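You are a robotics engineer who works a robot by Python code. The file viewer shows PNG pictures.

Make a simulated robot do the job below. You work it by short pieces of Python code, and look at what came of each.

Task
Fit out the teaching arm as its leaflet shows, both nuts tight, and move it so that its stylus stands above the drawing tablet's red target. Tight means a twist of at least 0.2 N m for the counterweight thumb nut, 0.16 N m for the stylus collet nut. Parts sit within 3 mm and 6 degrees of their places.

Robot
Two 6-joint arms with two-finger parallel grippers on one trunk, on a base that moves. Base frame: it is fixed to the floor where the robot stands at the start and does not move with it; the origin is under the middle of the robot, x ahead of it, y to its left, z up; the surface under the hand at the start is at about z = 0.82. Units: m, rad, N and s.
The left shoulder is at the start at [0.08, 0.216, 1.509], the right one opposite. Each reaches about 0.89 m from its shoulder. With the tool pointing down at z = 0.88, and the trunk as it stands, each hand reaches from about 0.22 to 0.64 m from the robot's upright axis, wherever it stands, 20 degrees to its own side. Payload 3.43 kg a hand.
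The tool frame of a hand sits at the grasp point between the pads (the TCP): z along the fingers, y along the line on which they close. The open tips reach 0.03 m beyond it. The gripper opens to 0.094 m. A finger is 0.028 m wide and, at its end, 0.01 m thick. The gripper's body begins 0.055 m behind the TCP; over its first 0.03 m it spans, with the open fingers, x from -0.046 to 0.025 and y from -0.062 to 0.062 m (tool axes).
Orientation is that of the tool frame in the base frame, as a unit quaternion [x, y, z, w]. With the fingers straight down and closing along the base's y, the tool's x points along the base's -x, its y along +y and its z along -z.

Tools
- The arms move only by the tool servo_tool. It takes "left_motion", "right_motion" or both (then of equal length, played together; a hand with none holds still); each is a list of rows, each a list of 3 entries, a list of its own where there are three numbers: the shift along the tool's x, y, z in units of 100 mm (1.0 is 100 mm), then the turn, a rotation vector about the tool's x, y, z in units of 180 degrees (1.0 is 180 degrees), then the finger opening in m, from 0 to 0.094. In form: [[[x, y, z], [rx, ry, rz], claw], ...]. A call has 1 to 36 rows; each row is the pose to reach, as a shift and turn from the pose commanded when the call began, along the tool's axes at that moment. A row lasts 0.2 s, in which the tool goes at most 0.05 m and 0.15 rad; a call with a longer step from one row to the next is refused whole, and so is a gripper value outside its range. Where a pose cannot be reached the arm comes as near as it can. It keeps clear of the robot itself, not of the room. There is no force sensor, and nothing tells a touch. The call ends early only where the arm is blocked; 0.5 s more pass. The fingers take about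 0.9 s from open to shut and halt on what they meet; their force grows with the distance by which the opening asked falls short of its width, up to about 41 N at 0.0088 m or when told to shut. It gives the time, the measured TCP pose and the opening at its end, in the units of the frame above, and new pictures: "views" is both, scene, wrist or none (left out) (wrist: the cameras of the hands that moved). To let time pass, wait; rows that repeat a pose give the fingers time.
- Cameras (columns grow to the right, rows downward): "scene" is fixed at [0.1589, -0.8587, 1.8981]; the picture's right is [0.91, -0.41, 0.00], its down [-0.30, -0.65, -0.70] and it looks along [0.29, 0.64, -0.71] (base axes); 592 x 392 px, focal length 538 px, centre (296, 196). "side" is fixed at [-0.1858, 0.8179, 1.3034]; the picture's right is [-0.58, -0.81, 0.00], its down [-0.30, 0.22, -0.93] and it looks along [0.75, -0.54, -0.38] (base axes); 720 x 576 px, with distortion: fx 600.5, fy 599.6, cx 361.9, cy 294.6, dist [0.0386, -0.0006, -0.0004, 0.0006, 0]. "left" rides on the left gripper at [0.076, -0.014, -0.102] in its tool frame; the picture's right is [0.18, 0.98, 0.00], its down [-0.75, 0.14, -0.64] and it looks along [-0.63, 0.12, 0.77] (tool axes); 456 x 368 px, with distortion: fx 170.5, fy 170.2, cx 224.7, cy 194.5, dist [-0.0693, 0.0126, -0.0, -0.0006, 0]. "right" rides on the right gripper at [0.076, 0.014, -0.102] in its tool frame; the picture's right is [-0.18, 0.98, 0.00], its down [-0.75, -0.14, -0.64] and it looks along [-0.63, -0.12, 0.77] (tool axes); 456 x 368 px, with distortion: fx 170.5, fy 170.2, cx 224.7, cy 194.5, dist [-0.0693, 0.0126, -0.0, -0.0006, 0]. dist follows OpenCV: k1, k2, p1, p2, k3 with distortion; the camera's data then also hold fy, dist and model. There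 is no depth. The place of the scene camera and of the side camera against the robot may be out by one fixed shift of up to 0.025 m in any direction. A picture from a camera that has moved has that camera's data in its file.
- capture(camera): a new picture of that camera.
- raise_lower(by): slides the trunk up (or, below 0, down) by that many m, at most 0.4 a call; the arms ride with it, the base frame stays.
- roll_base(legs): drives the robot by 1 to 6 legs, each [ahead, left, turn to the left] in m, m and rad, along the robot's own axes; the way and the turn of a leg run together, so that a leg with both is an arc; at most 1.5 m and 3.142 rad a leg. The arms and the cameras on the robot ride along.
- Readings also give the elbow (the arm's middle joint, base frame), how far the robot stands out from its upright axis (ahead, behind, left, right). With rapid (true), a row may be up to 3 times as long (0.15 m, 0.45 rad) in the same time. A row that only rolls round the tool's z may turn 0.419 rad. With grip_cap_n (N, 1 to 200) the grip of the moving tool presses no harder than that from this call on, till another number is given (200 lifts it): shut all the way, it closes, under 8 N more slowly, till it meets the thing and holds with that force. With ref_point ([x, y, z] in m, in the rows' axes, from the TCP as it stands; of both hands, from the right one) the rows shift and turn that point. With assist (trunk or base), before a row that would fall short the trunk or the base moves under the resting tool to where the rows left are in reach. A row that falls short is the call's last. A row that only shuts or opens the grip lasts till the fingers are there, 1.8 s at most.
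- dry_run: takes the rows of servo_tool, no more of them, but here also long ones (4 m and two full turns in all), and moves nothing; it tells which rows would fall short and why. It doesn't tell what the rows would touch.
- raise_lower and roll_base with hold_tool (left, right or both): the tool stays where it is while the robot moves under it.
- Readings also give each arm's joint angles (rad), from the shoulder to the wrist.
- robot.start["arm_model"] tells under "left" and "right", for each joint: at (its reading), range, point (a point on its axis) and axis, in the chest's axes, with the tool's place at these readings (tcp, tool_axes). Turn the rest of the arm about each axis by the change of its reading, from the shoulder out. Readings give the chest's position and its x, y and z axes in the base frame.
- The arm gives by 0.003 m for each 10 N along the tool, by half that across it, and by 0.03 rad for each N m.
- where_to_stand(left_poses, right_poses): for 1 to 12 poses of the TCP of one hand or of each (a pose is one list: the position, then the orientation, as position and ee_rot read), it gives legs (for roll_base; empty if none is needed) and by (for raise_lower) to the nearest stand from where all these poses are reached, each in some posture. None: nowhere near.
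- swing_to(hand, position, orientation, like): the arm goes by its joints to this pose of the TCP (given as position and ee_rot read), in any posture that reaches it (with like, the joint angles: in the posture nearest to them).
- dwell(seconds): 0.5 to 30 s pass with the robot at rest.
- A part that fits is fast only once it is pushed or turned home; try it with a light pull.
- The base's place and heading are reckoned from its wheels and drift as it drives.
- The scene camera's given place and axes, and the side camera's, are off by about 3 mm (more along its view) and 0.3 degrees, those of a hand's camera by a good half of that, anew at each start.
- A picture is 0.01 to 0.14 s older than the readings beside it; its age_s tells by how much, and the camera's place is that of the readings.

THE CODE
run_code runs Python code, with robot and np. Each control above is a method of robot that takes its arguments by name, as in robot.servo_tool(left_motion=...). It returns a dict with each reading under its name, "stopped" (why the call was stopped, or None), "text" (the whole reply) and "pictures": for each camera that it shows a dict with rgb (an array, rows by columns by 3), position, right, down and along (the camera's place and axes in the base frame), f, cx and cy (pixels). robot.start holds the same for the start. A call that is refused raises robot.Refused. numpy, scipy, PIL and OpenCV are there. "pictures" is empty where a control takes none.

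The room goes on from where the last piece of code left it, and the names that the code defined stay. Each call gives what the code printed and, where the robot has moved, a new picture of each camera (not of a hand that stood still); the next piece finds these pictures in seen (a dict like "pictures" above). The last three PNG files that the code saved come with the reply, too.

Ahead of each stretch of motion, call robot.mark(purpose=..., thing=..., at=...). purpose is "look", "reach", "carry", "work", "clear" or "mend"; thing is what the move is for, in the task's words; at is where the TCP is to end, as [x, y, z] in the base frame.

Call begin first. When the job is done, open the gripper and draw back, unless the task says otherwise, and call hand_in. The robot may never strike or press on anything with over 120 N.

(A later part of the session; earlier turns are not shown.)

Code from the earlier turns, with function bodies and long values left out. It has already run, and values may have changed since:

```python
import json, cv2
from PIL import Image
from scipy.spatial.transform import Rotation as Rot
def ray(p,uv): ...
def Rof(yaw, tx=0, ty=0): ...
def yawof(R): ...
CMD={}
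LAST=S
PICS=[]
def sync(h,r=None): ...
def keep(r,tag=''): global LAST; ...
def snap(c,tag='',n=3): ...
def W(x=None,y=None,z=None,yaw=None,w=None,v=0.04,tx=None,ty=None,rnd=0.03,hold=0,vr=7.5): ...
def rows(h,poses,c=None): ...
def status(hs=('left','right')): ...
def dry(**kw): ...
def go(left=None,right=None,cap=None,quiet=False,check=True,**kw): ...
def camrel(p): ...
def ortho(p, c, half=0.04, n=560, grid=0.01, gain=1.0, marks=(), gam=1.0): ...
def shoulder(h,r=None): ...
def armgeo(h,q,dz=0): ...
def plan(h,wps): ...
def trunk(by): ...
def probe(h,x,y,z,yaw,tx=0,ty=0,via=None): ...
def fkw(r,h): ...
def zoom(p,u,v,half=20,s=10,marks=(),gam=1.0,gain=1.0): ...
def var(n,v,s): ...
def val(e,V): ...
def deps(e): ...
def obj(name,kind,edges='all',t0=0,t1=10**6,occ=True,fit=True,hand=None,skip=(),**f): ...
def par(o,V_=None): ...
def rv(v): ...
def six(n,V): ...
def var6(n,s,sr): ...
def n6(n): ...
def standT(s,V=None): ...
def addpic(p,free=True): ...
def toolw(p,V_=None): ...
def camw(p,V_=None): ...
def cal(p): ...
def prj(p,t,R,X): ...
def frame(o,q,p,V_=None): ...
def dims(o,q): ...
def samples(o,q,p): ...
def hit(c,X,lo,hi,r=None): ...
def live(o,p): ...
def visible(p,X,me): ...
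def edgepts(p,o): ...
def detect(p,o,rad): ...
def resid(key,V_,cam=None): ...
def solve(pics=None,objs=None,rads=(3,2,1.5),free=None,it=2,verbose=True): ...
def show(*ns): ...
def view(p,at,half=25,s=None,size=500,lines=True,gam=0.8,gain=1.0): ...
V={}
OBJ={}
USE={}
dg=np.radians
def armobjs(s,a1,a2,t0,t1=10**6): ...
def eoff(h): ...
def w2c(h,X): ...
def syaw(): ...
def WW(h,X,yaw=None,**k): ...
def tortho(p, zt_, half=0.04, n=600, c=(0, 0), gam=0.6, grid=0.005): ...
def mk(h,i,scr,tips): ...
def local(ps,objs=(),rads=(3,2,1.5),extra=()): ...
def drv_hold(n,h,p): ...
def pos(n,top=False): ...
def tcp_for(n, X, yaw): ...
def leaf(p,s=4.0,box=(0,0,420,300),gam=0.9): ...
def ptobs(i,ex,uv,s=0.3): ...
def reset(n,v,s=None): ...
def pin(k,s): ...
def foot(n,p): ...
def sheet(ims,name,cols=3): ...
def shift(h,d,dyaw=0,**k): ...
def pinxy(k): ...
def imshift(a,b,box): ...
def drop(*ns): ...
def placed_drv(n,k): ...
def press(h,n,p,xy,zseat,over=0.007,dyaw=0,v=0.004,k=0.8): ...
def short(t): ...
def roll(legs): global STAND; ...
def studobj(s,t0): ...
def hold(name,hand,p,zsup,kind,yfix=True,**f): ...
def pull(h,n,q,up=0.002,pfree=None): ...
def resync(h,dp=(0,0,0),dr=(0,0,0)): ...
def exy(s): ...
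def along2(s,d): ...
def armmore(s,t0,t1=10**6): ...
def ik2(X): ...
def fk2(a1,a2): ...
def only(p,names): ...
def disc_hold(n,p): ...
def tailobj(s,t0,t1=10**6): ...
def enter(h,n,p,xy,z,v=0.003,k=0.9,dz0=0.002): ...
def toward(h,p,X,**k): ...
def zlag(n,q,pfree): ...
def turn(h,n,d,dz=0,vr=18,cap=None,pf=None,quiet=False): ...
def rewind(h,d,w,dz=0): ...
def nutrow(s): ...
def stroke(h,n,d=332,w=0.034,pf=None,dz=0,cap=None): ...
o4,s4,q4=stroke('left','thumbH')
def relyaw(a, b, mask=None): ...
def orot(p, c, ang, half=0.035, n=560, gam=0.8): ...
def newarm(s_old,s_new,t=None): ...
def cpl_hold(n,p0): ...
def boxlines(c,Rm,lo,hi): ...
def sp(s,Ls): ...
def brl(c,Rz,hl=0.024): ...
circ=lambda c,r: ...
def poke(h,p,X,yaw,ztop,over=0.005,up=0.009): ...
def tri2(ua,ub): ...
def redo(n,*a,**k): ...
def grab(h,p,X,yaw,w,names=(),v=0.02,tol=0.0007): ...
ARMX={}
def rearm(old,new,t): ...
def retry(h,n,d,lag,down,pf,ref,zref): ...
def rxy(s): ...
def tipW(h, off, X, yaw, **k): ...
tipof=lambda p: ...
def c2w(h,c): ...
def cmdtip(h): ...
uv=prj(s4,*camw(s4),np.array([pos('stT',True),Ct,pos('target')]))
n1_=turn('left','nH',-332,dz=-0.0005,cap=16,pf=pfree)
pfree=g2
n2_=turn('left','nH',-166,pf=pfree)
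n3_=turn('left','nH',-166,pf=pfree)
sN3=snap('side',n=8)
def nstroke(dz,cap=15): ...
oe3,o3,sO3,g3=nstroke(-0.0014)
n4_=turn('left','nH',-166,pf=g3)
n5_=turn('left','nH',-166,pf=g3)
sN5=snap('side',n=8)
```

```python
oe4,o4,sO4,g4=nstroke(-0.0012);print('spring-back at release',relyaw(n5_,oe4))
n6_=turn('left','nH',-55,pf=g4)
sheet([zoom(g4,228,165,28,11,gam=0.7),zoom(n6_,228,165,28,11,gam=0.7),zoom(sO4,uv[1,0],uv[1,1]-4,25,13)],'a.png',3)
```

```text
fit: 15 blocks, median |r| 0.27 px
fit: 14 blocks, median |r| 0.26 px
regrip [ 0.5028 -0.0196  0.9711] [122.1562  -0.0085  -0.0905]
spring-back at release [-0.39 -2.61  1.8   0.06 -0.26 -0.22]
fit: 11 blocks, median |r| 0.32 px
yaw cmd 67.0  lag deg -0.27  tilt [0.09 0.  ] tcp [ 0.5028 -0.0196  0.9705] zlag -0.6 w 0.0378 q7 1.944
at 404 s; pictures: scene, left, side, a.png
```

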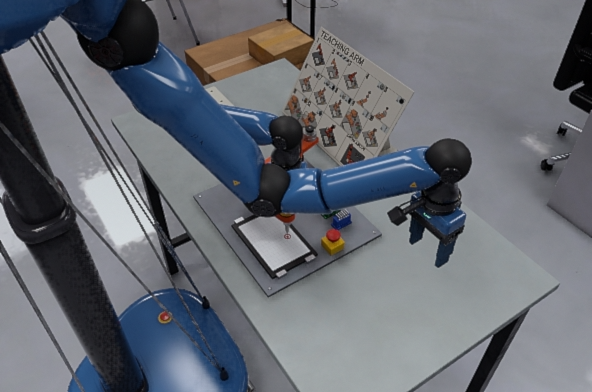

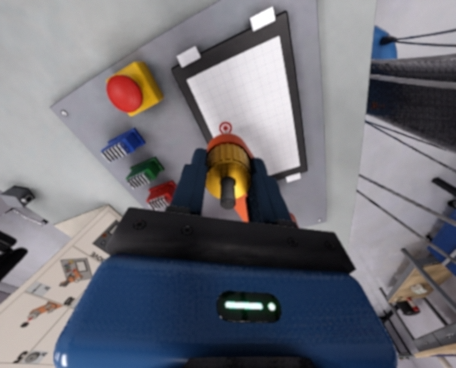

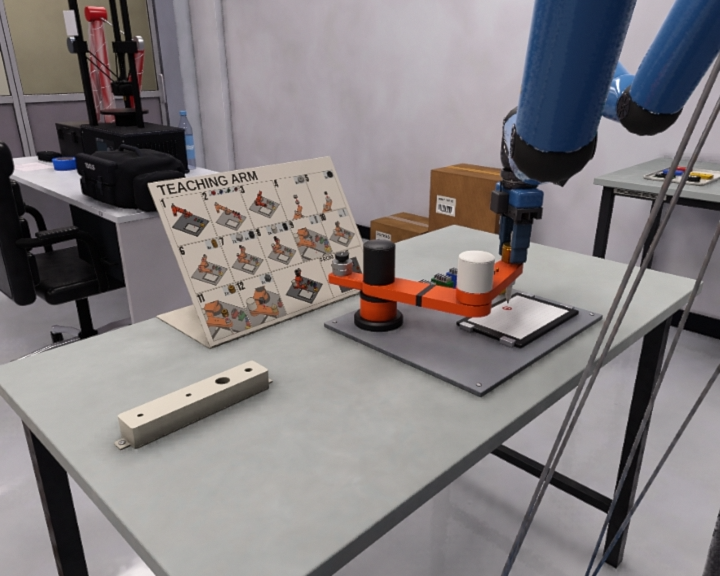

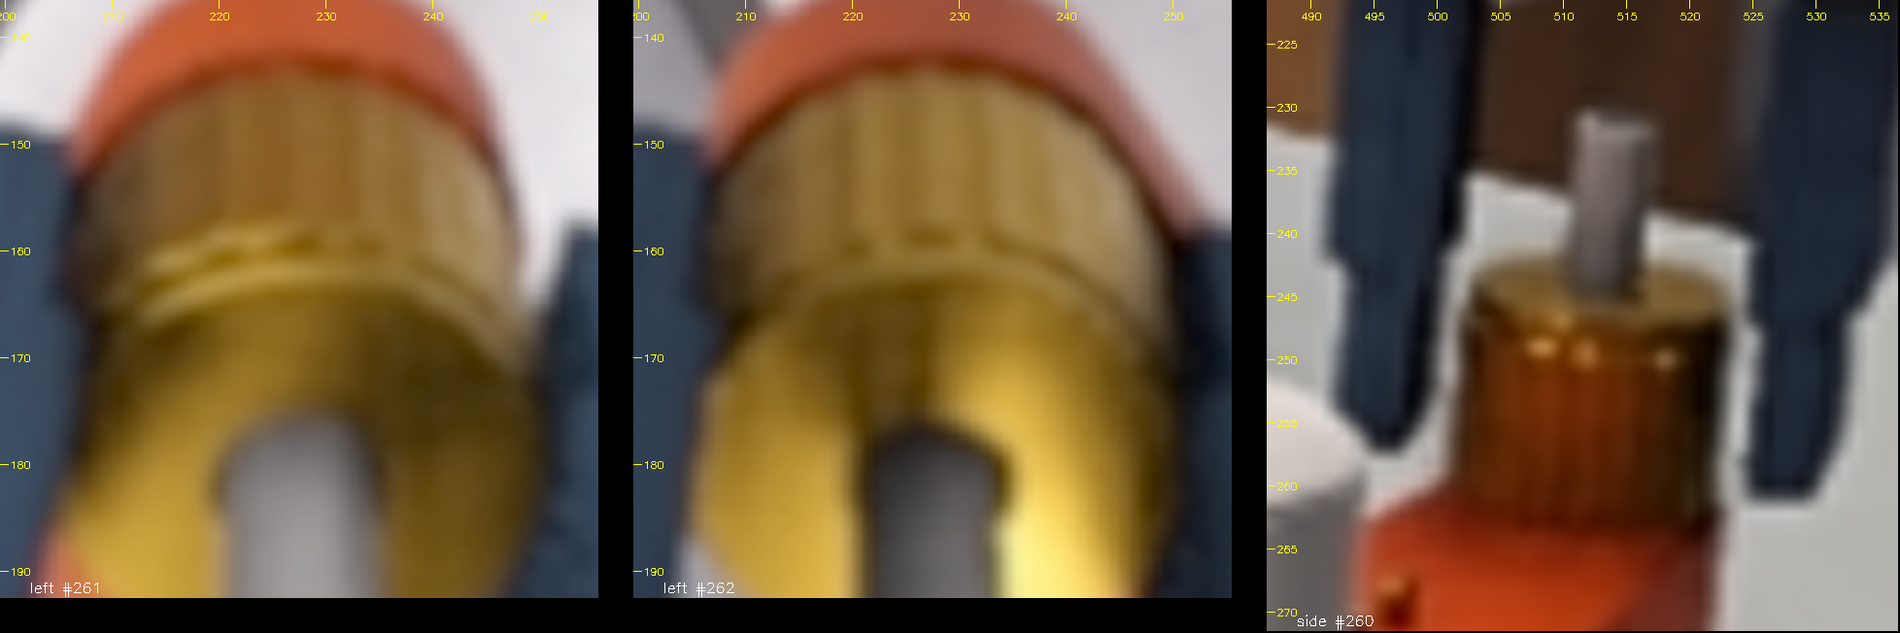

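```python
def ylag(q):return (yawof(toolw(q)[1])[0]-syaw()-q['cmd'][3]+180)%360-180
NS=[n6_]
for i in range(4):
    q=turn('left','nH',-63,pf=g4);NS.append(q)
    if ylag(q)>0.45:break
sheet([zoom(q,228,160,25,8,gam=0.7) for q in NS],'a.png',5)
```

```text
fit: 13 blocks, median |r| 0.25 px
yaw cmd 4.0  lag deg 0.15  tilt [ 0.07 -0.11] tcp [ 0.5021 -0.0199  0.9705] zlag -0.6 w 0.0378 q7 0.853
fit: 10 blocks, median |r| 0.34 px
yaw cmd -59.0  lag deg 0.30  tilt [-0.27 -0.  ] tcp [ 0.5014 -0.0203  0.9717] zlag 0.5 w 0.038 q7 -0.244
fit: 11 blocks, median |r| 0.30 px
yaw cmd -122.0  lag deg 0.36  tilt [0.13 0.1 ] tcp [ 0.5023 -0.0177  0.971 ] zlag -0.2 w 0.0385 q7 -1.342
fit: 12 blocks, median |r| 0.27 px
yaw cmd -185.0  lag deg 0.25  tilt [ 0.14 -0.09] tcp [ 0.5033 -0.0184  0.9712] zlag 0.0 w 0.0375 q7 -2.445
at 410 s; pictures: scene, left, side, a.png
```

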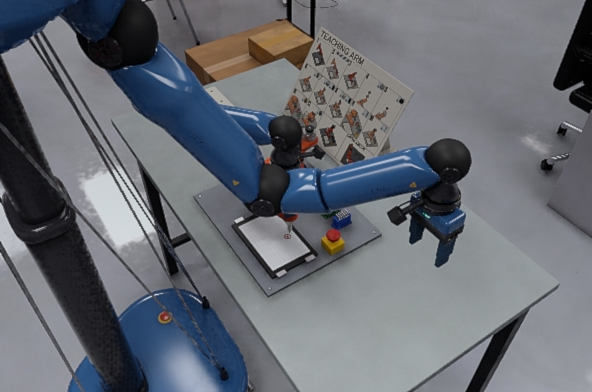

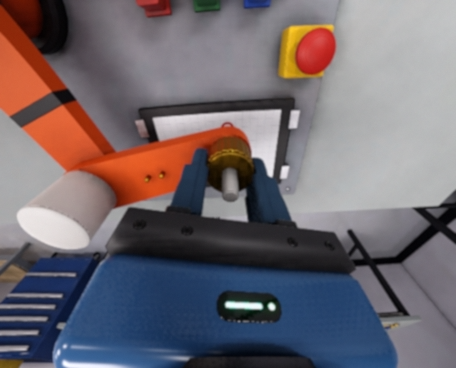

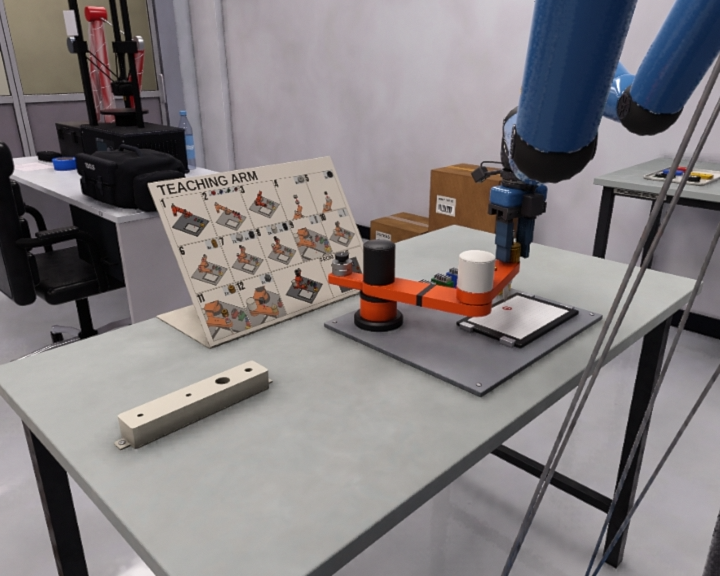

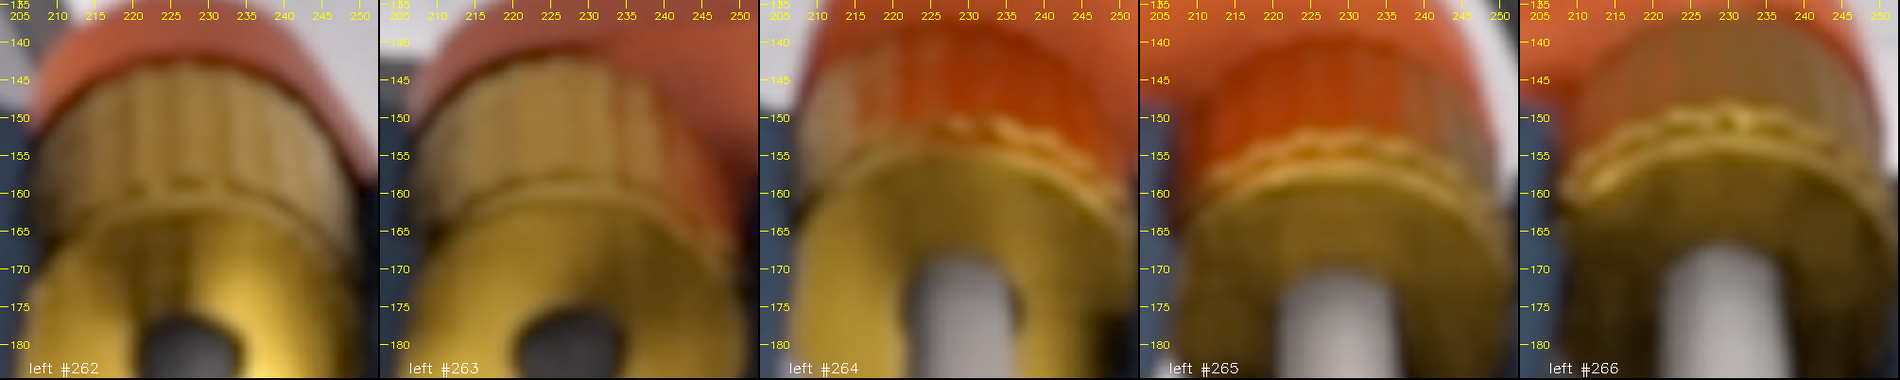

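```python
go(left=[W(w=0.048)],quiet=True)
for k in('clP','clPo','stC'):ARMX.pop(k)
var('nz',0.9335,0.001)
ARMX['nP']=lambda s,t:obj('nP'+s,'cyl',t0=t,x=rxy(s)[0],y=rxy(s)[1],z0='nz',h='cnut_h',r='cnut_r')
def hide(s):
    for k in('sring','ering','ring'):OBJ[k+s]['t1']=0
rearm('l','m',NS[2]['id']);hide('m')
for q in NS[2:]:
    only(q,[k for k in OBJ if not k.endswith('m')])
oe5=addpic(snap('left','nut released'),free=False);print('spring-back',relyaw(NS[-1],oe5))
reset('a2m',V['a2l']+0.04,0.05)
local([oe5],extra=['a1m','a2m','nz'],rads=(6,4,2,1.5));show('nPm','target');print(np.degrees([V['a1m'],V['a2m']]),toolw(oe5)[0],yawof(toolw(oe5)[1]))
sheet([view(oe5,pos('nPm')+[0,0,0.02],half=45,size=700),view(oe5,pos('nPm')+[0,0.05,0.02],half=170,size=700)],'a.png',2)
```

```text
spring-back [-0.19 -1.76 -0.47  0.05  0.01 -0.11]
fit: 13 blocks, median |r| 0.27 px
nPm x=510.7 y=-19.6 z0=933.4(0.6) h=30.5(0.1) r=18.6(0.0) views [267]
target x=503.8(0.2) y=-20.0(0.2) z0=837.0(0.4) h=0.0 r=9.1(0.0) views [254, 256, 259, 261, 262, 263, 266, 267]
[204.7178 291.5747] [ 0.5031 -0.02    0.9707] [175.1654   0.1323  -0.1594]
at 411 s; pictures: scene, left, side, a.png
```

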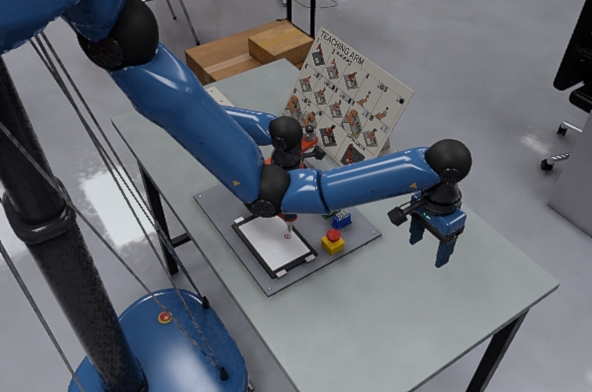

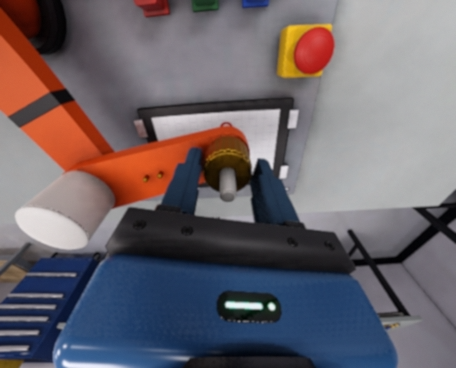

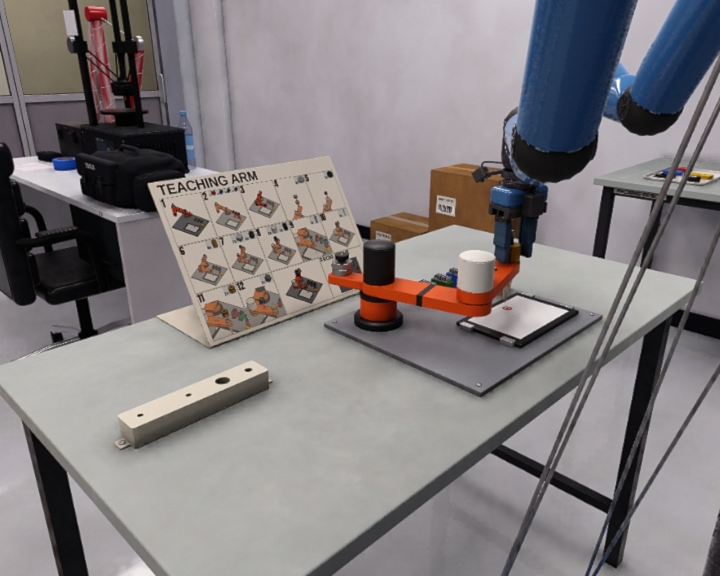

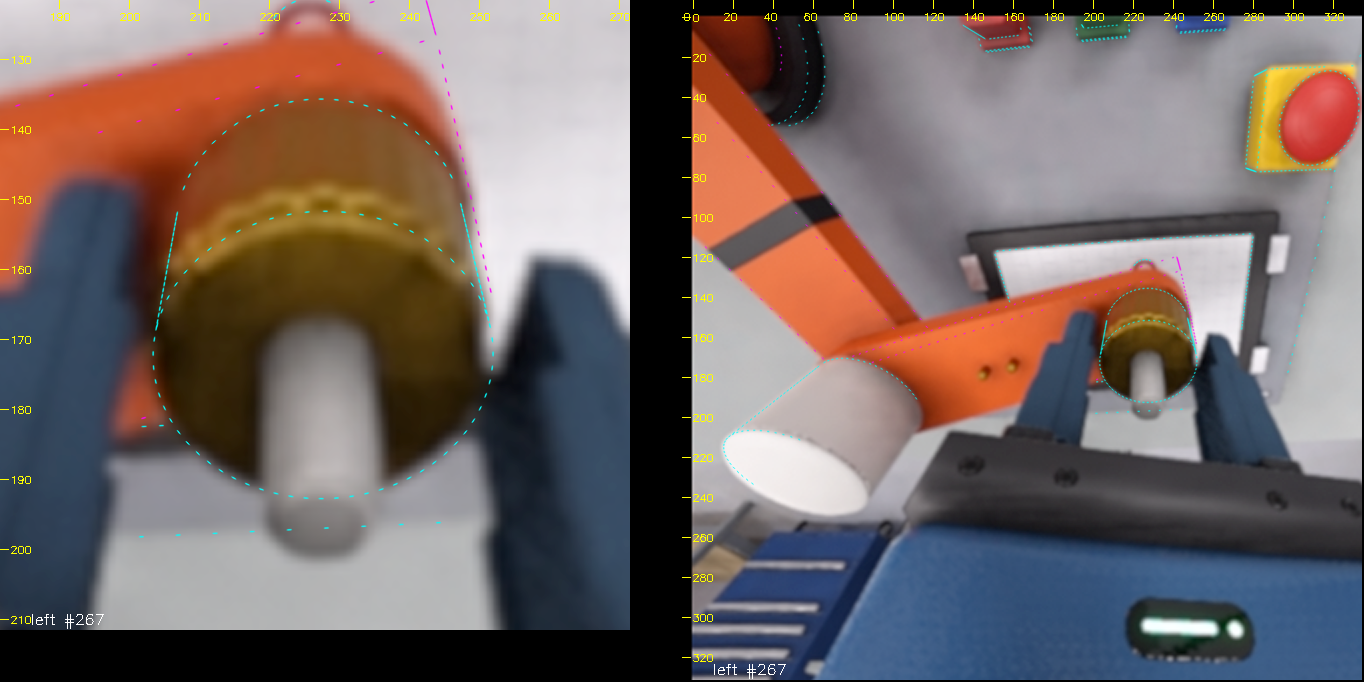

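```python
d=pos('nPm')+[0,0,0.0375]-toolw(oe5)[0];print(d*1000)
go(left=[shift('left',d,24,v=0.004,vr=8)],quiet=True)
o=addpic(snap('left','nut open'));local([o],extra=['a1m','a2m','nz']);d=pos('nPm')+[0,0,0.0375]-toolw(o)[0];print(d*1000,ylag(o));show('nPm')
go(left=[shift('left',d*0.7,w=0.042,rnd=0),shift('left',d*0.7,w=0)],quiet=True,cap=26)
g5=addpic(snap('left','nut regrip'),free=False);local([g5]);print(toolw(g5)[0],ylag(g5),LAST['left_width'])
SS=[g5]
for i in range(2):
    q=turn('left','nH',-4,pf=g5,vr=2);print('  moved',relyaw(SS[-1],q));SS.append(q)
sheet([zoom(q,228,160,25,10,gam=0.7) for q in SS],'a.png',5)
```

```text
[7.5711 0.452  0.2326]
fit: 13 blocks, median |r| 0.28 px
[-0.2296 -0.265  -0.9379] 0.27081566948552904
nPm x=510.7 y=-19.5 z0=933.4(0.5) h=30.5(0.1) r=18.6(0.0) views [267, 268]
fit: 11 blocks, median |r| 0.26 px
[ 0.511  -0.019   0.9712] -0.17254599821146144 0.0376
fit: 12 blocks, median |r| 0.33 px
yaw cmd -165.0  lag deg 0.85  tilt [0.15 0.03] tcp [ 0.5108 -0.0192  0.9711] zlag -0.1 w 0.0378 q7 -2.096
  moved [ 0.05  0.33  0.44 -0.37  0.25 -2.98]
fit: 12 blocks, median |r| 0.31 px
yaw cmd -169.0  lag deg 0.62  tilt [ 0.03 -0.01] tcp [ 0.5111 -0.0191  0.9711] zlag -0.2 w 0.038 q7 -2.171
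  moved [ 1.01 -0.63  0.33  0.1   0.07 -4.3 ]
at 415 s; pictures: scene, left, side, a.png
```

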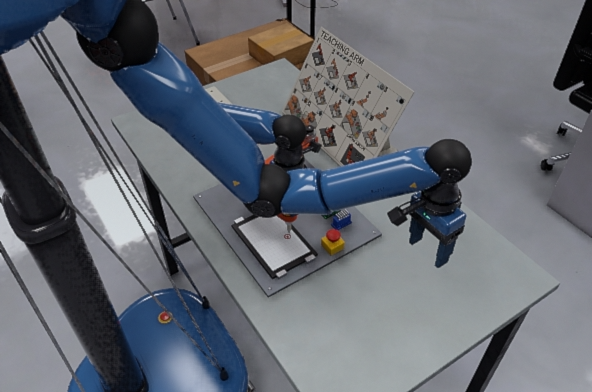

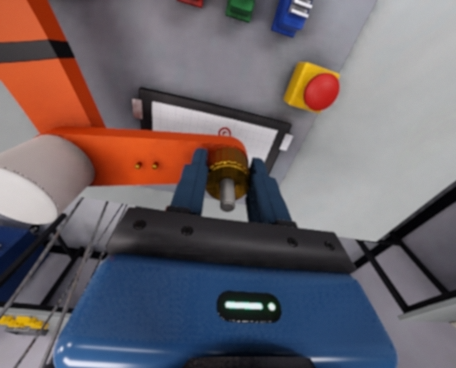

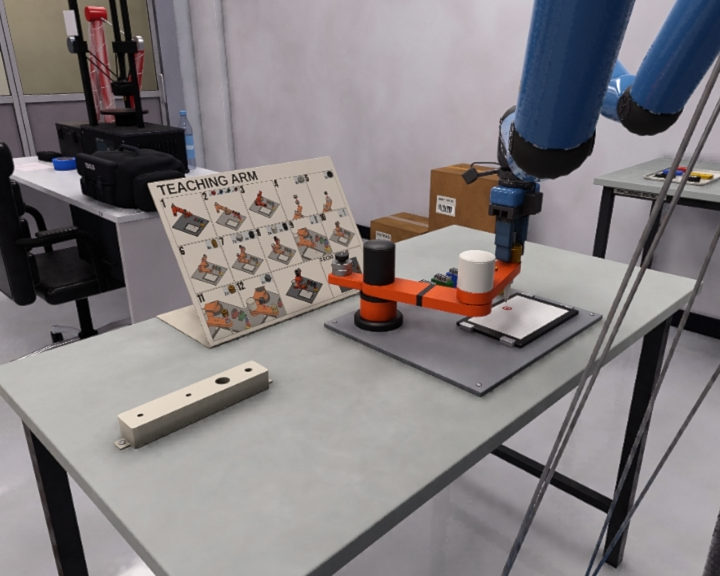

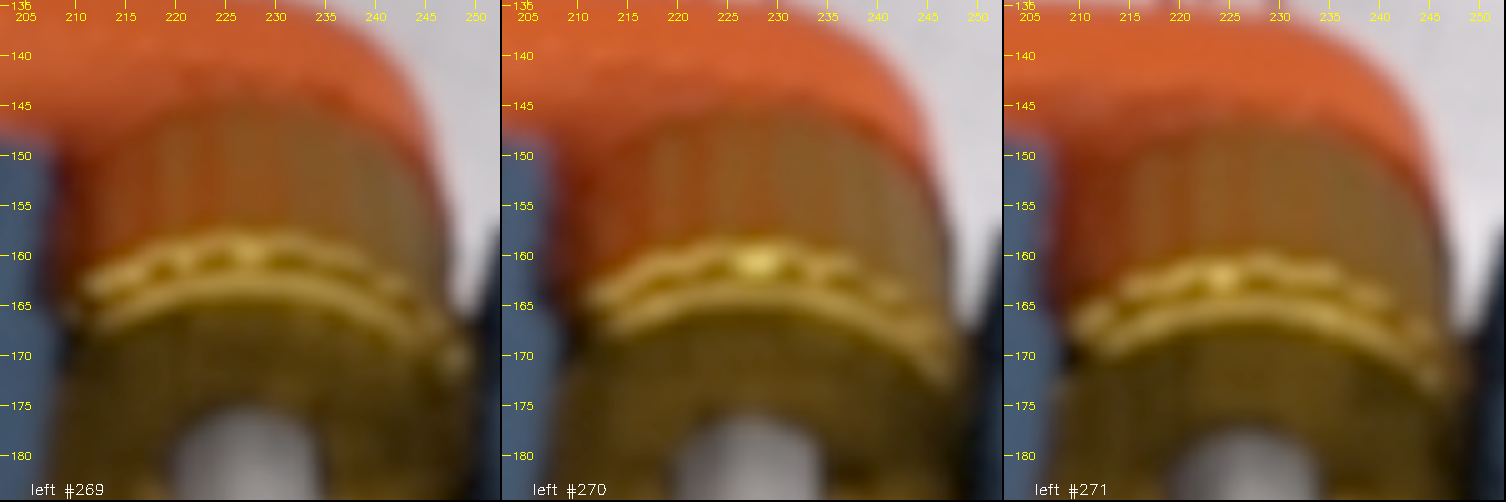

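```python
q=SS[-1]
rearm('m','n',SS[1]['id']);hide('n');only(SS[1],[k for k in OBJ if not k.endswith('n') or k in('epin',)])
local([q],extra=['a1n','a2n']);show('nPn');print(np.degrees([V['a1n'],V['a2n']]))
Tg=pos('target');a1t,a2t=204.1,289.0
d=Tg[:2]-pos('nPn')[:2];print(d*1000)
robot.mark(purpose='work',thing='teaching arm: stylus over the red target',at=[0.505,-0.020,0.971])
dd=d+d/np.linalg.norm(d)*0.0008
go(left=[shift('left',[*dd,0],a2t-np.degrees(V['a2n']),v=0.0015)],quiet=True)
rearm('n','o',len(PICS));hide('o');reset('a1o',dg(a1t));reset('a2o',dg(a2t))
r=addpic(snap('left','led'),free=False);local([r],extra=['a1o','a2o']);show('nPo');print((Tg[:2]-pos('nPo')[:2])*1000,np.degrees([V['a1o'],V['a2o']]),ylag(r),toolw(r)[0]-toolw(q)[0])
s5=snap('side',n=8);uv=prj(s4,*camw(s4),np.array([Tg+[0,0,0.0105],Tg]))
sheet([view(r,pos('nPo')+[0,0,0.02],half=45,size=700),zoom(s5,uv[0,0],uv[0,1]-10,25,14,marks=uv)],'a.png',2)
```

```text
fit: 12 blocks, median |r| 0.30 px
nPn x=510.3 y=-20.1 z0=933.4(0.5) h=30.5(0.1) r=18.6(0.0) views [271]
[204.8202 291.3825]
[-6.5227  0.0462]
fit: 11 blocks, median |r| 0.26 px
nPo x=503.2 y=-19.7 z0=933.4(0.5) h=30.5(0.1) r=18.6(0.0) views [272]
[ 0.6113 -0.3005] [203.9292 289.1077] 0.6776532173572889 [-0.0071  0.0007 -0.0002]
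at 416 s; pictures: scene, left, side, a.png
```

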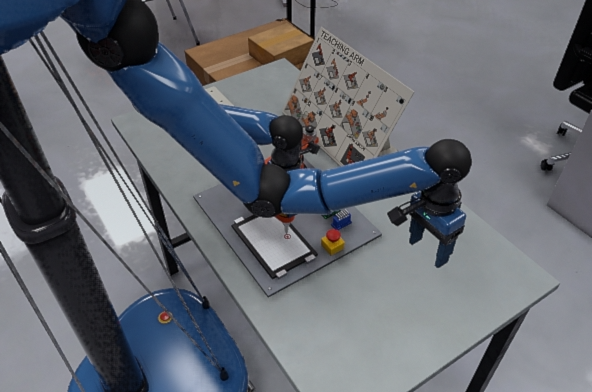

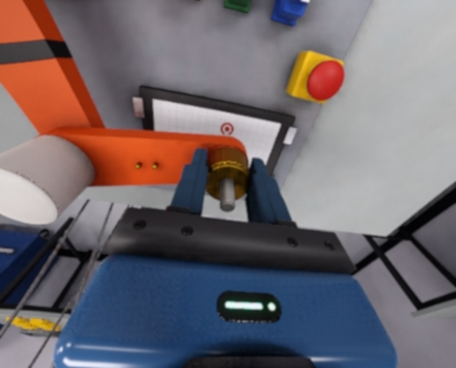

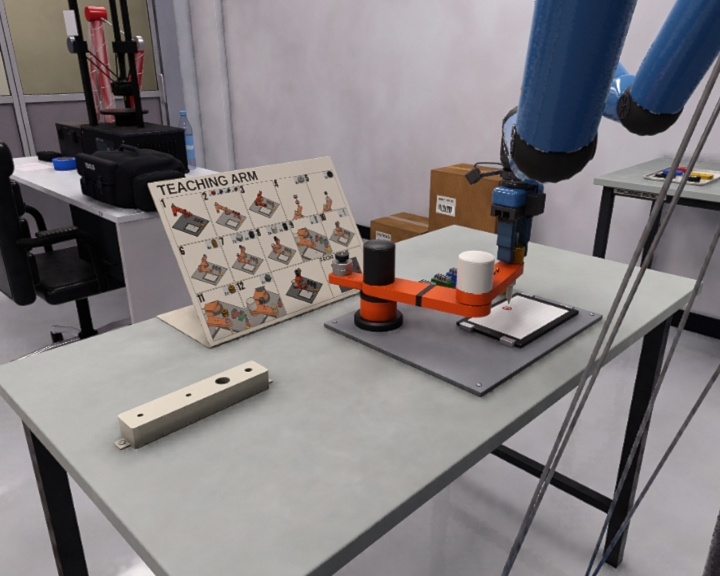

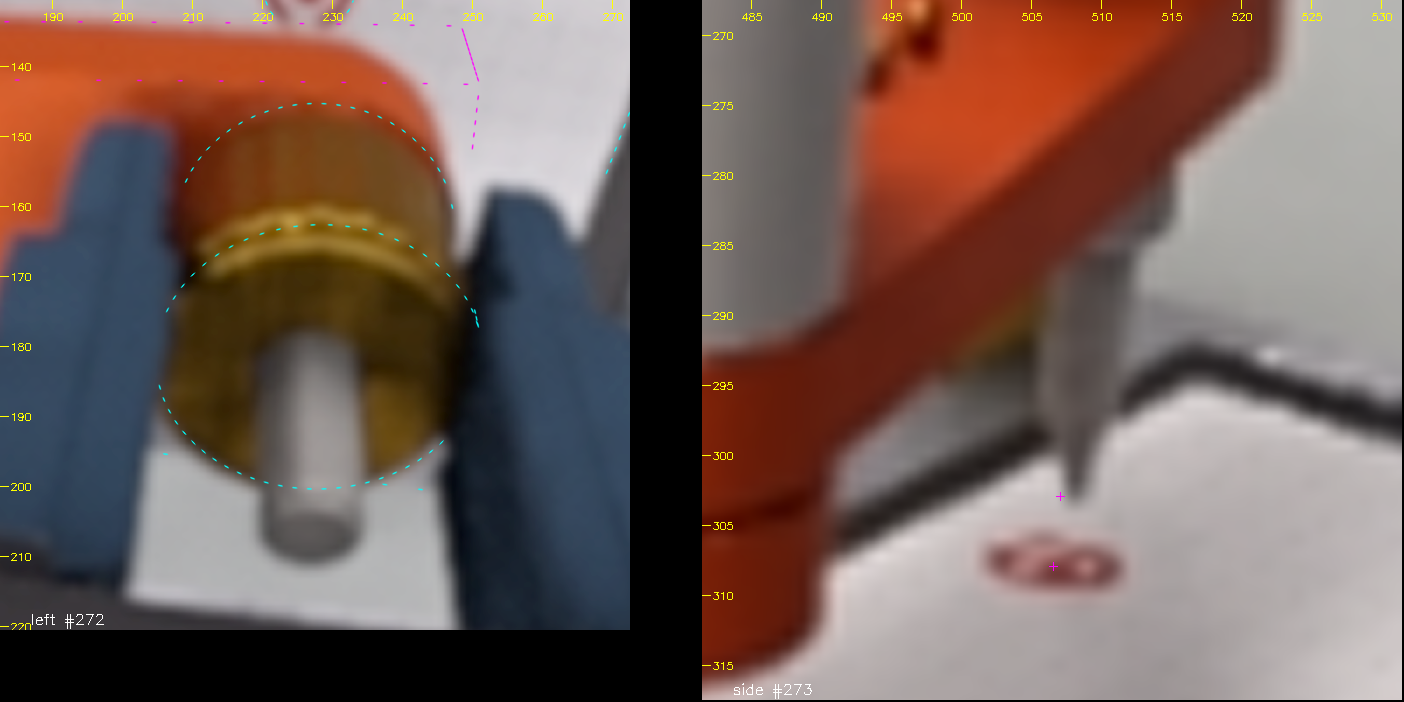

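```python
def tipcheck(n=12,tz=0.0105):
    a=snap('side',n=n);b=snap('scene',n=n);out=[]
    sc0=USE[125]
    for im,ref,half,s in((a,s4,12,28),(b,sc0,10,34)):
        P=np.array([Tg+[0,0,z] for z in(0,tz,0.026,0.04,0.05)]);uv=prj(ref,*camw(ref),P);print(uv.round(2).tolist())
        out.append(zoom(im,uv[1,0],uv[1,1]-3,half,s,marks=uv))
    return a,b,out
a,b,out=tipcheck();sheet(out,'a.png',2)
def centre(im,row,c0,c1,sign=-1):
    g=im['rgb'][row,c0:c1].astype(float).mean(-1);bg=np.linspace(g[0],g[-1],len(g));w=np.clip(sign*(g-bg),0,None);return round(float((w*np.arange(c0,c1)).sum()/w.sum()),2)
print([ (r_,centre(a,r_,504,513)) for r_ in(301,302,303)],[(r_,centre(a,r_,499,515)) for r_ in(306,307,308,309)])
```

```text
[[506.63, 308.01], [507.13, 302.96], [507.87, 295.46], [508.55, 288.61], [509.04, 283.68]]
[[287.16, 236.16], [287.11, 233.49], [287.04, 229.49], [286.97, 225.83], [286.92, 223.17]]
[(301, 508.42), (302, 508.38), (303, 508.39)] [(306, 505.69), (307, 506.16), (308, 506.63), (309, 507.18)]
at 416 s; pictures: a.png
```

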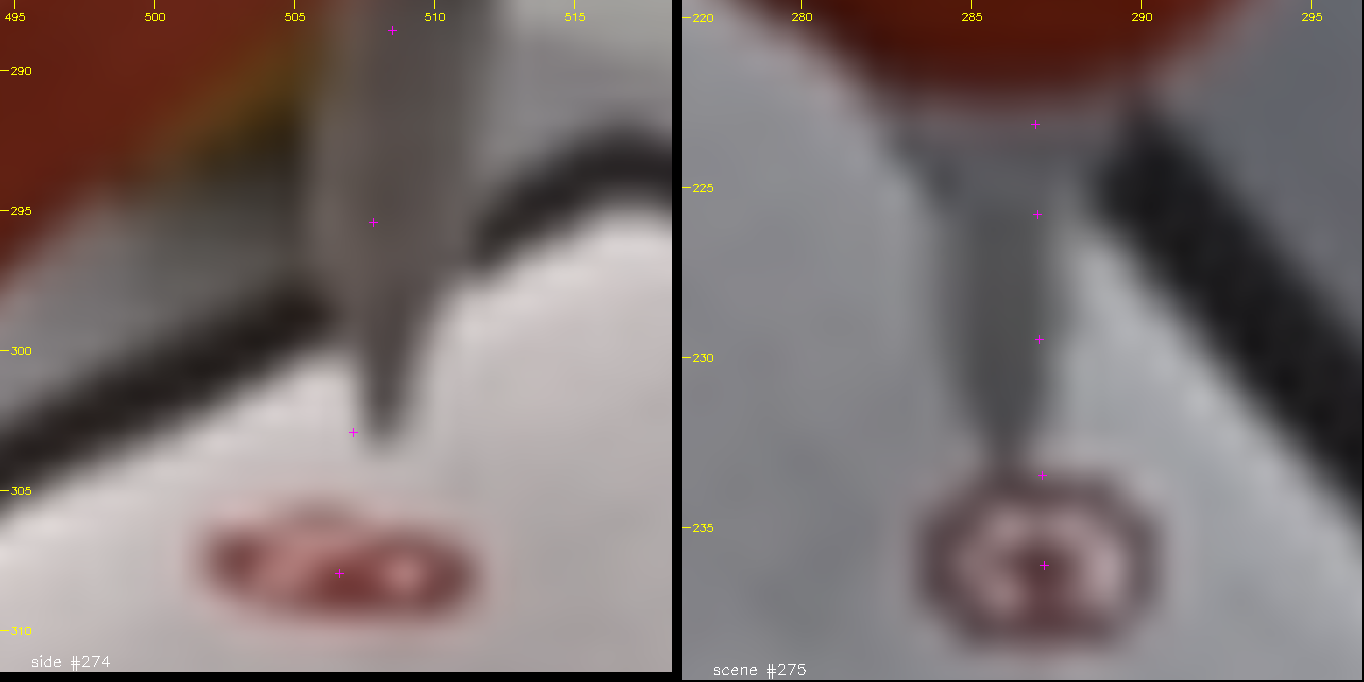

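```python
a1_,a2_=ik2(pos('nPo')[:2]+[0.003,-0.0004]);da=np.degrees(a2_-V['a2o']);print(da)
go(left=[shift('left',[0.0033,-0.0005,0],da,v=0.0012)],quiet=True)
rearm('o','p',len(PICS));hide('p');reset('a1p',a1_);reset('a2p',a2_)
r2=addpic(snap('left','led 2'),free=False);local([r2],extra=['a1p','a2p']);show('nPp');print(np.degrees([V['a1p'],V['a2p']]),ylag(r2),toolw(r2)[0]-toolw(r)[0])
a,b,out=tipcheck();sheet(out,'a.png',2)
print([ (r_,centre(a,r_,503,512)) for r_ in(301,302,303)],[ (r_,centre(b,r_,282,292)) for r_ in(229,230,231)])
```

```text
0.9217651303431263
fit: 11 blocks, median |r| 0.28 px
nPp x=505.3 y=-20.5 z0=933.4(0.5) h=30.5(0.1) r=18.6(0.0) views [276]
[204.3879 289.6968] 0.26945679706500414 [ 0.0021 -0.0011  0.0001]
[[506.63, 308.01], [507.13, 302.96], [507.87, 295.46], [508.55, 288.61], [509.04, 283.68]]
[[287.16, 236.16], [287.11, 233.49], [287.04, 229.49], [286.97, 225.83], [286.92, 223.17]]
[(301, 507.87), (302, 507.71), (303, 507.68)] [(229, 286.38), (230, 286.59), (231, 286.61)]
at 417 s; pictures: scene, side, a.png
```

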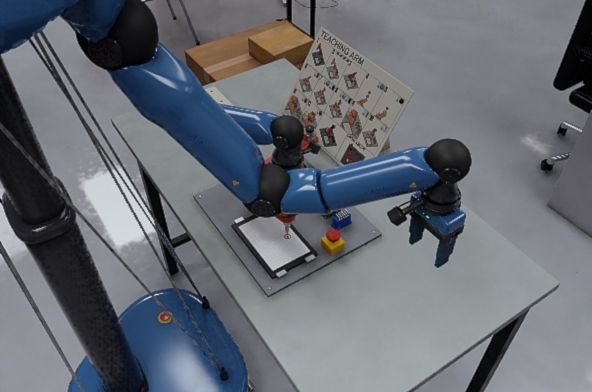

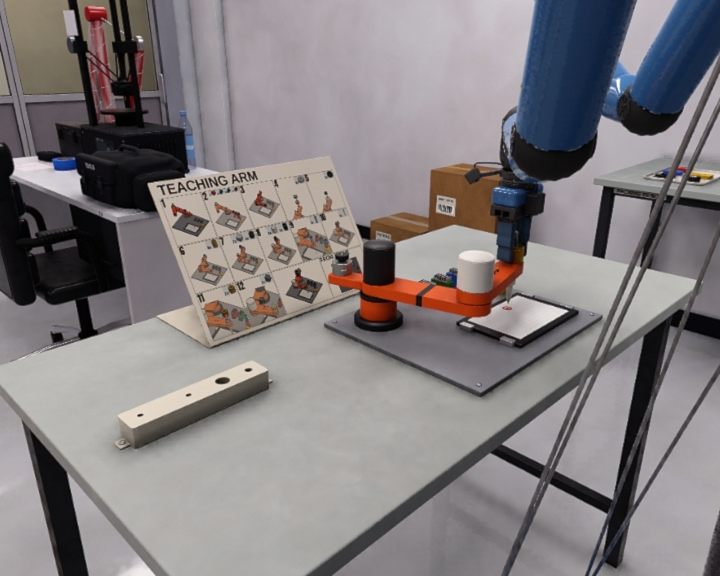

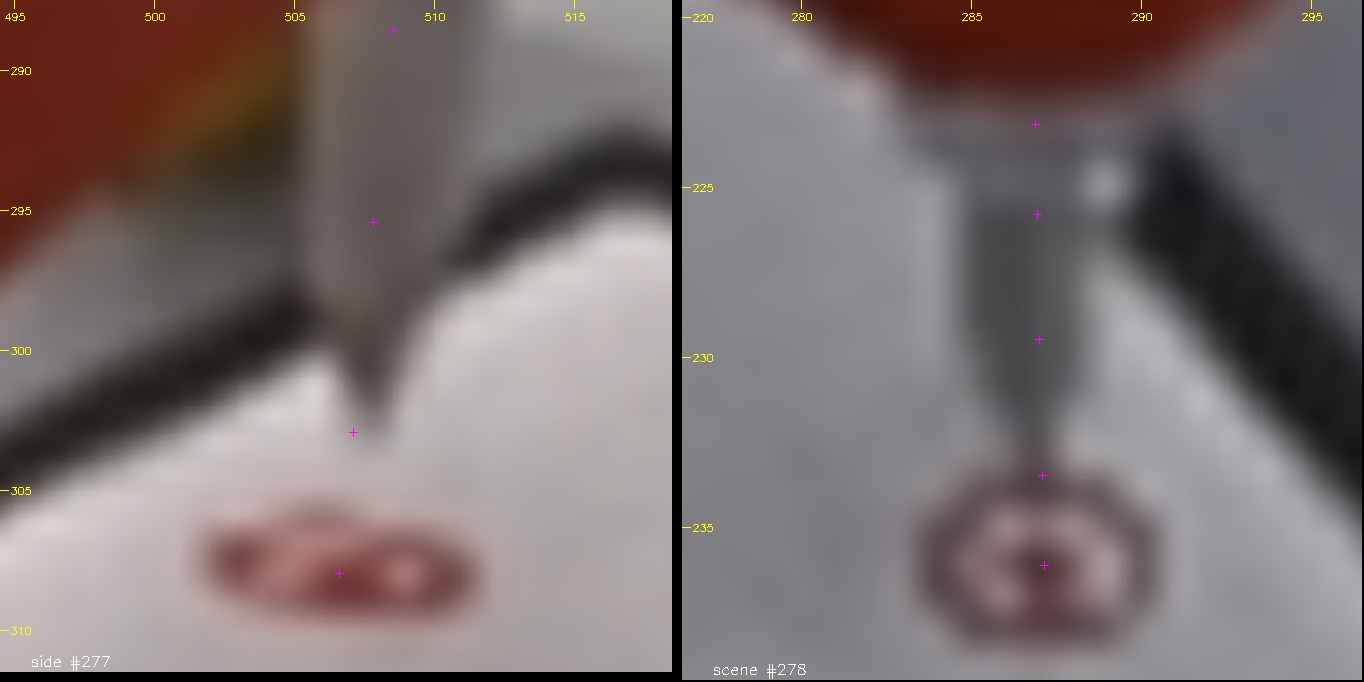

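```python
print({k:v for k,v in LAST.items() if k not in('pictures','text') and not k.startswith(('left_','right_'))})
pins=np.array([val(e,V) for e in along2('p','cpd')]+[V['z2']]);print(pins,[k for k in OBJ if 'pin' in k or k.startswith('cp')],[k for k in V if k.startswith('cp')])
def quat(yaw):return Rot.from_matrix(Rof(yaw)).as_quat().tolist()
print(robot.where_to_stand(right_poses=[[0.937,0.011,0.855]+quat(153.5)]))
bx,by,th=LAST['robot x, y, heading']
for dv,dth in((-0.14,25),(-0.12,24),(-0.10,24),(0,25)):
    t=th+dg(dth);c=np.array([bx,by])+dv*np.array([-np.sin(th),np.cos(th)]);s=c+0.08*np.array([np.cos(t),np.sin(t)])-0.216*np.array([-np.sin(t),np.cos(t)])
    print(dv,dth,s.round(3),np.linalg.norm(pos('cam')[:2]-s).round(3),np.linalg.norm(pins[:2]-s).round(3))
print(shoulder('right'))
# table edge and stays
ims=[ortho(cal(USE[232]),[0.25,0.0,0.82],0.35,n=700,grid=0.05),ortho(cal(USE[200]),[0.25,0.0,0.82],0.35,n=700,grid=0.05)]
sheet(ims,'a.png',2)
Image.fromarray(cv2.resize(b['rgb'][170:392,0:300],None,fx=4,fy=4,interpolation=cv2.INTER_CUBIC)).save('b.png')
```

```text
{'stopped': None, 'time_s': 417.1, "left joints allow a turn about the tool's z of": [0.698, -5.061], 'trunk travel left (down, up)': [-0.84, 0.0], 'robot x, y, heading': [0.1012, 0.1119, 0.162], 'stands out': [0.53, 0.386, 0.381, 0.594], 'chest position': [0.0986, 0.1097, 1.5078], 'chest axes': [[0.9872, 0.1598, 0.0001], [-0.1598, 0.9872, 0.0], [-0.0001, 0.0, 1.0]]}
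[0.48   0.0501 0.9325] ['epin'] ['cpd', 'cps', 'cph']
{'stopped': None, 'text': 'legs: [[0.0, -0.15, 0.0], [0.0, 0.0, 1.047]]\nby: -0.3', 'legs': [[0.0, -0.15, 0.0], [0.0, 0.0, 1.047]], 'by': -0.3, 'pictures': {}}
-0.14 25 [ 0.312 -0.16 ] 0.648 0.269
-0.12 24 [ 0.306 -0.143] 0.649 0.26
-0.1 24 [ 0.303 -0.123] 0.648 0.248
0 25 [ 0.289 -0.022] 0.649 0.204
[ 0.2116 -0.0904  1.5078]
at 417 s; pictures: scene, side, a.png, b.png
```

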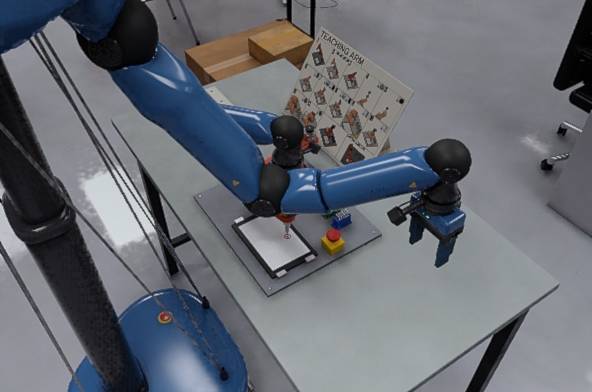

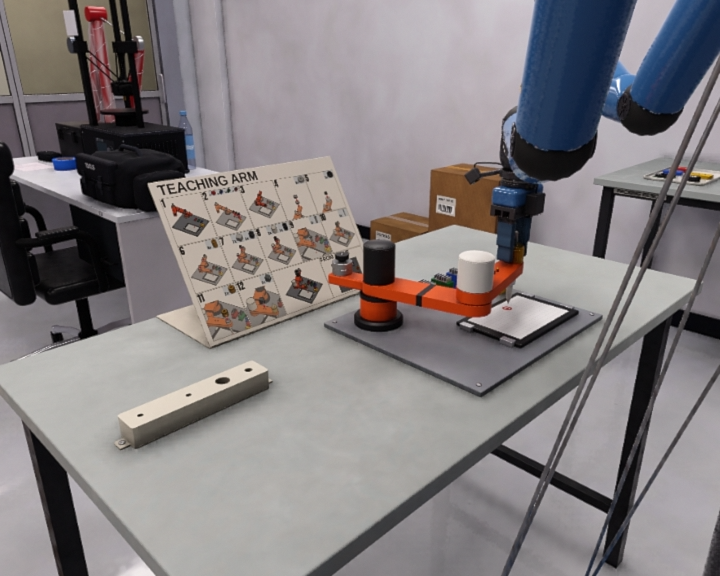

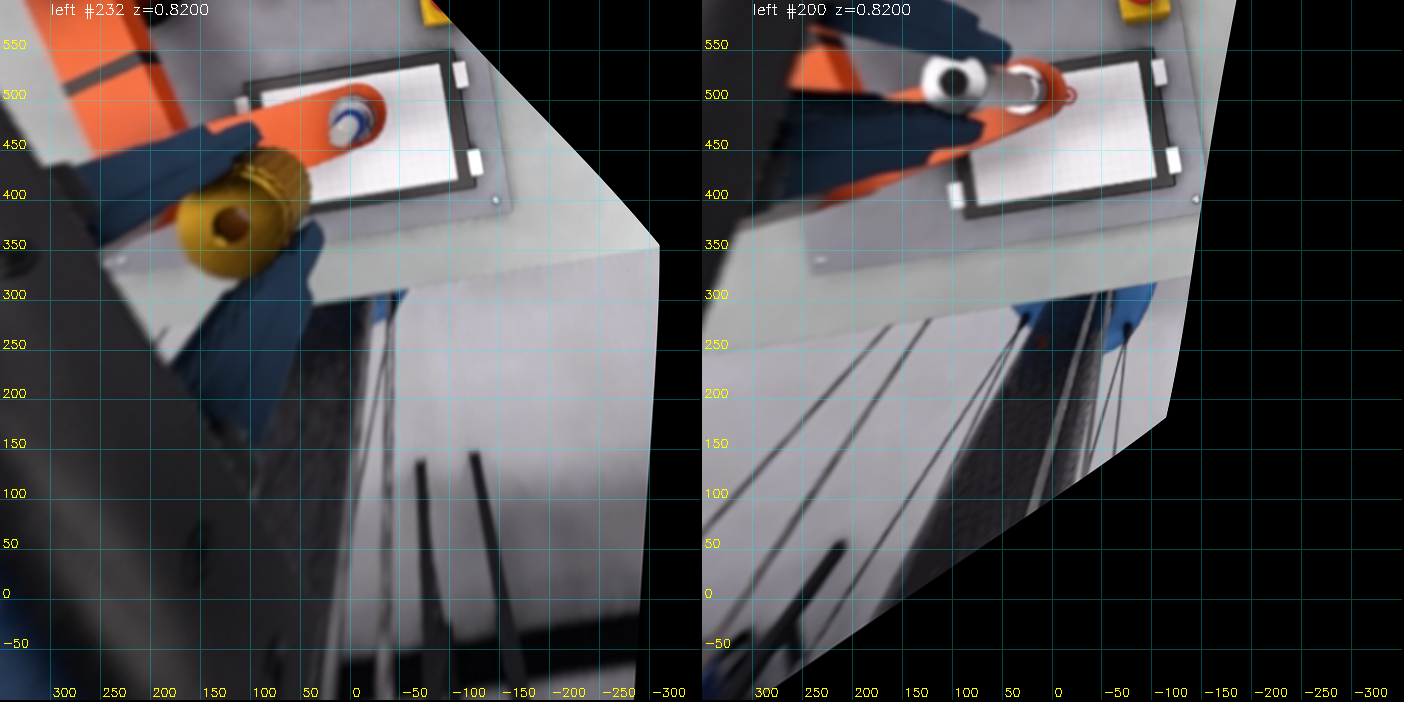

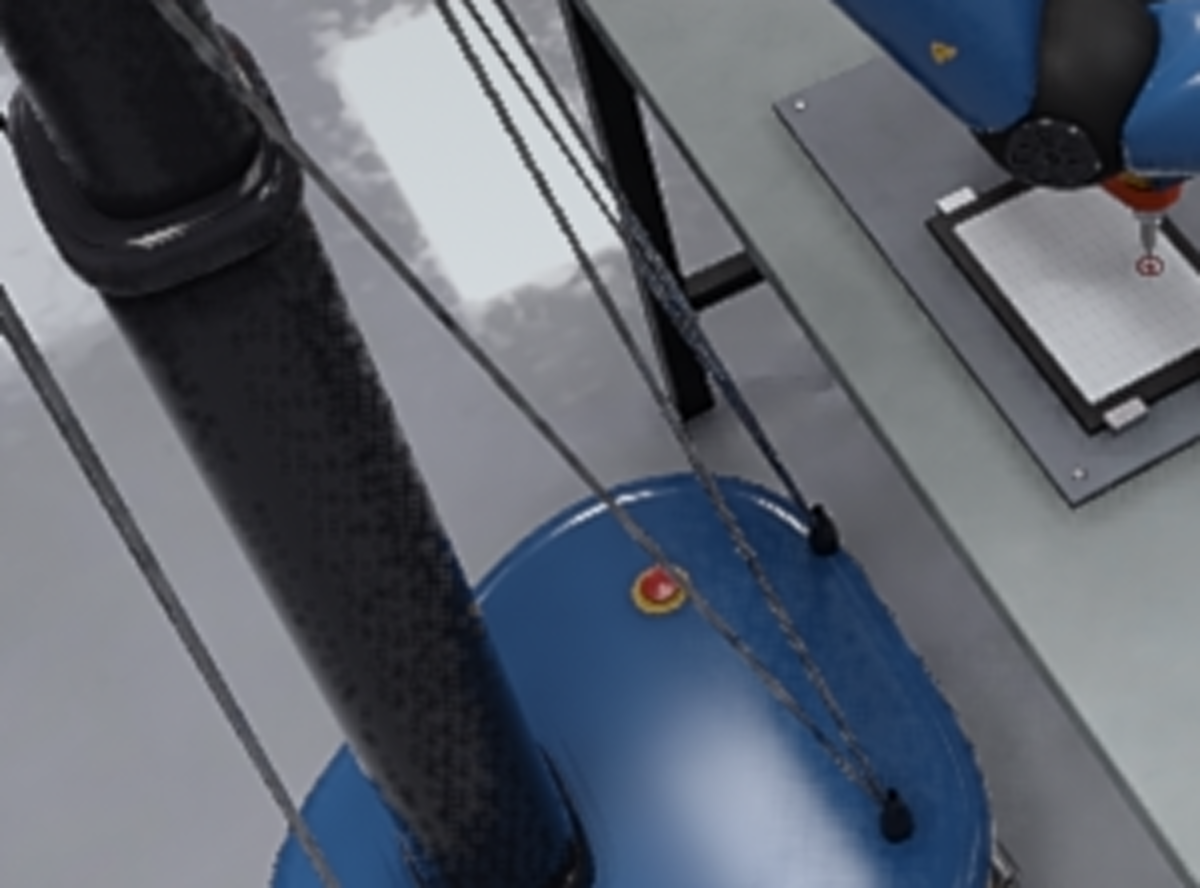

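```python
cs=cal(USE[125]);c0=np.array([bx,by]);Rb=np.array([[np.cos(th),np.sin(th)],[-np.sin(th),np.cos(th)]])
for uv_ in((205.5,304),(224,375)):
    o,v=ray(cs,uv_)
    print([ (z,(Rb@((o+v*(z-o[2])/v[2])[:2]-c0)).round(3).tolist()) for z in(0.2,0.25,0.3,0.35)])
Image.fromarray(cv2.resize(USE[200]['rgb'][:,250:],None,fx=3,fy=3,interpolation=cv2.INTER_CUBIC)).save('a.png')
Image.fromarray(cv2.resize(USE[272]['rgb'][150:,:200],None,fx=4,fy=4,interpolation=cv2.INTER_CUBIC)).save('c.png')
Image.fromarray(cv2.resize(USE[170]['rgb'][:,480:],None,fx=2,fy=2,interpolation=cv2.INTER_CUBIC)).save('b.png')
```

```text
[(0.2, [0.236, 0.157]), (0.25, [0.226, 0.124]), (0.3, [0.216, 0.091]), (0.35, [0.206, 0.058])]
[(0.2, [0.161, -0.127]), (0.25, [0.153, -0.151]), (0.3, [0.145, -0.176]), (0.35, [0.137, -0.2])]
at 417 s; pictures: a.png, c.png, b.png
```

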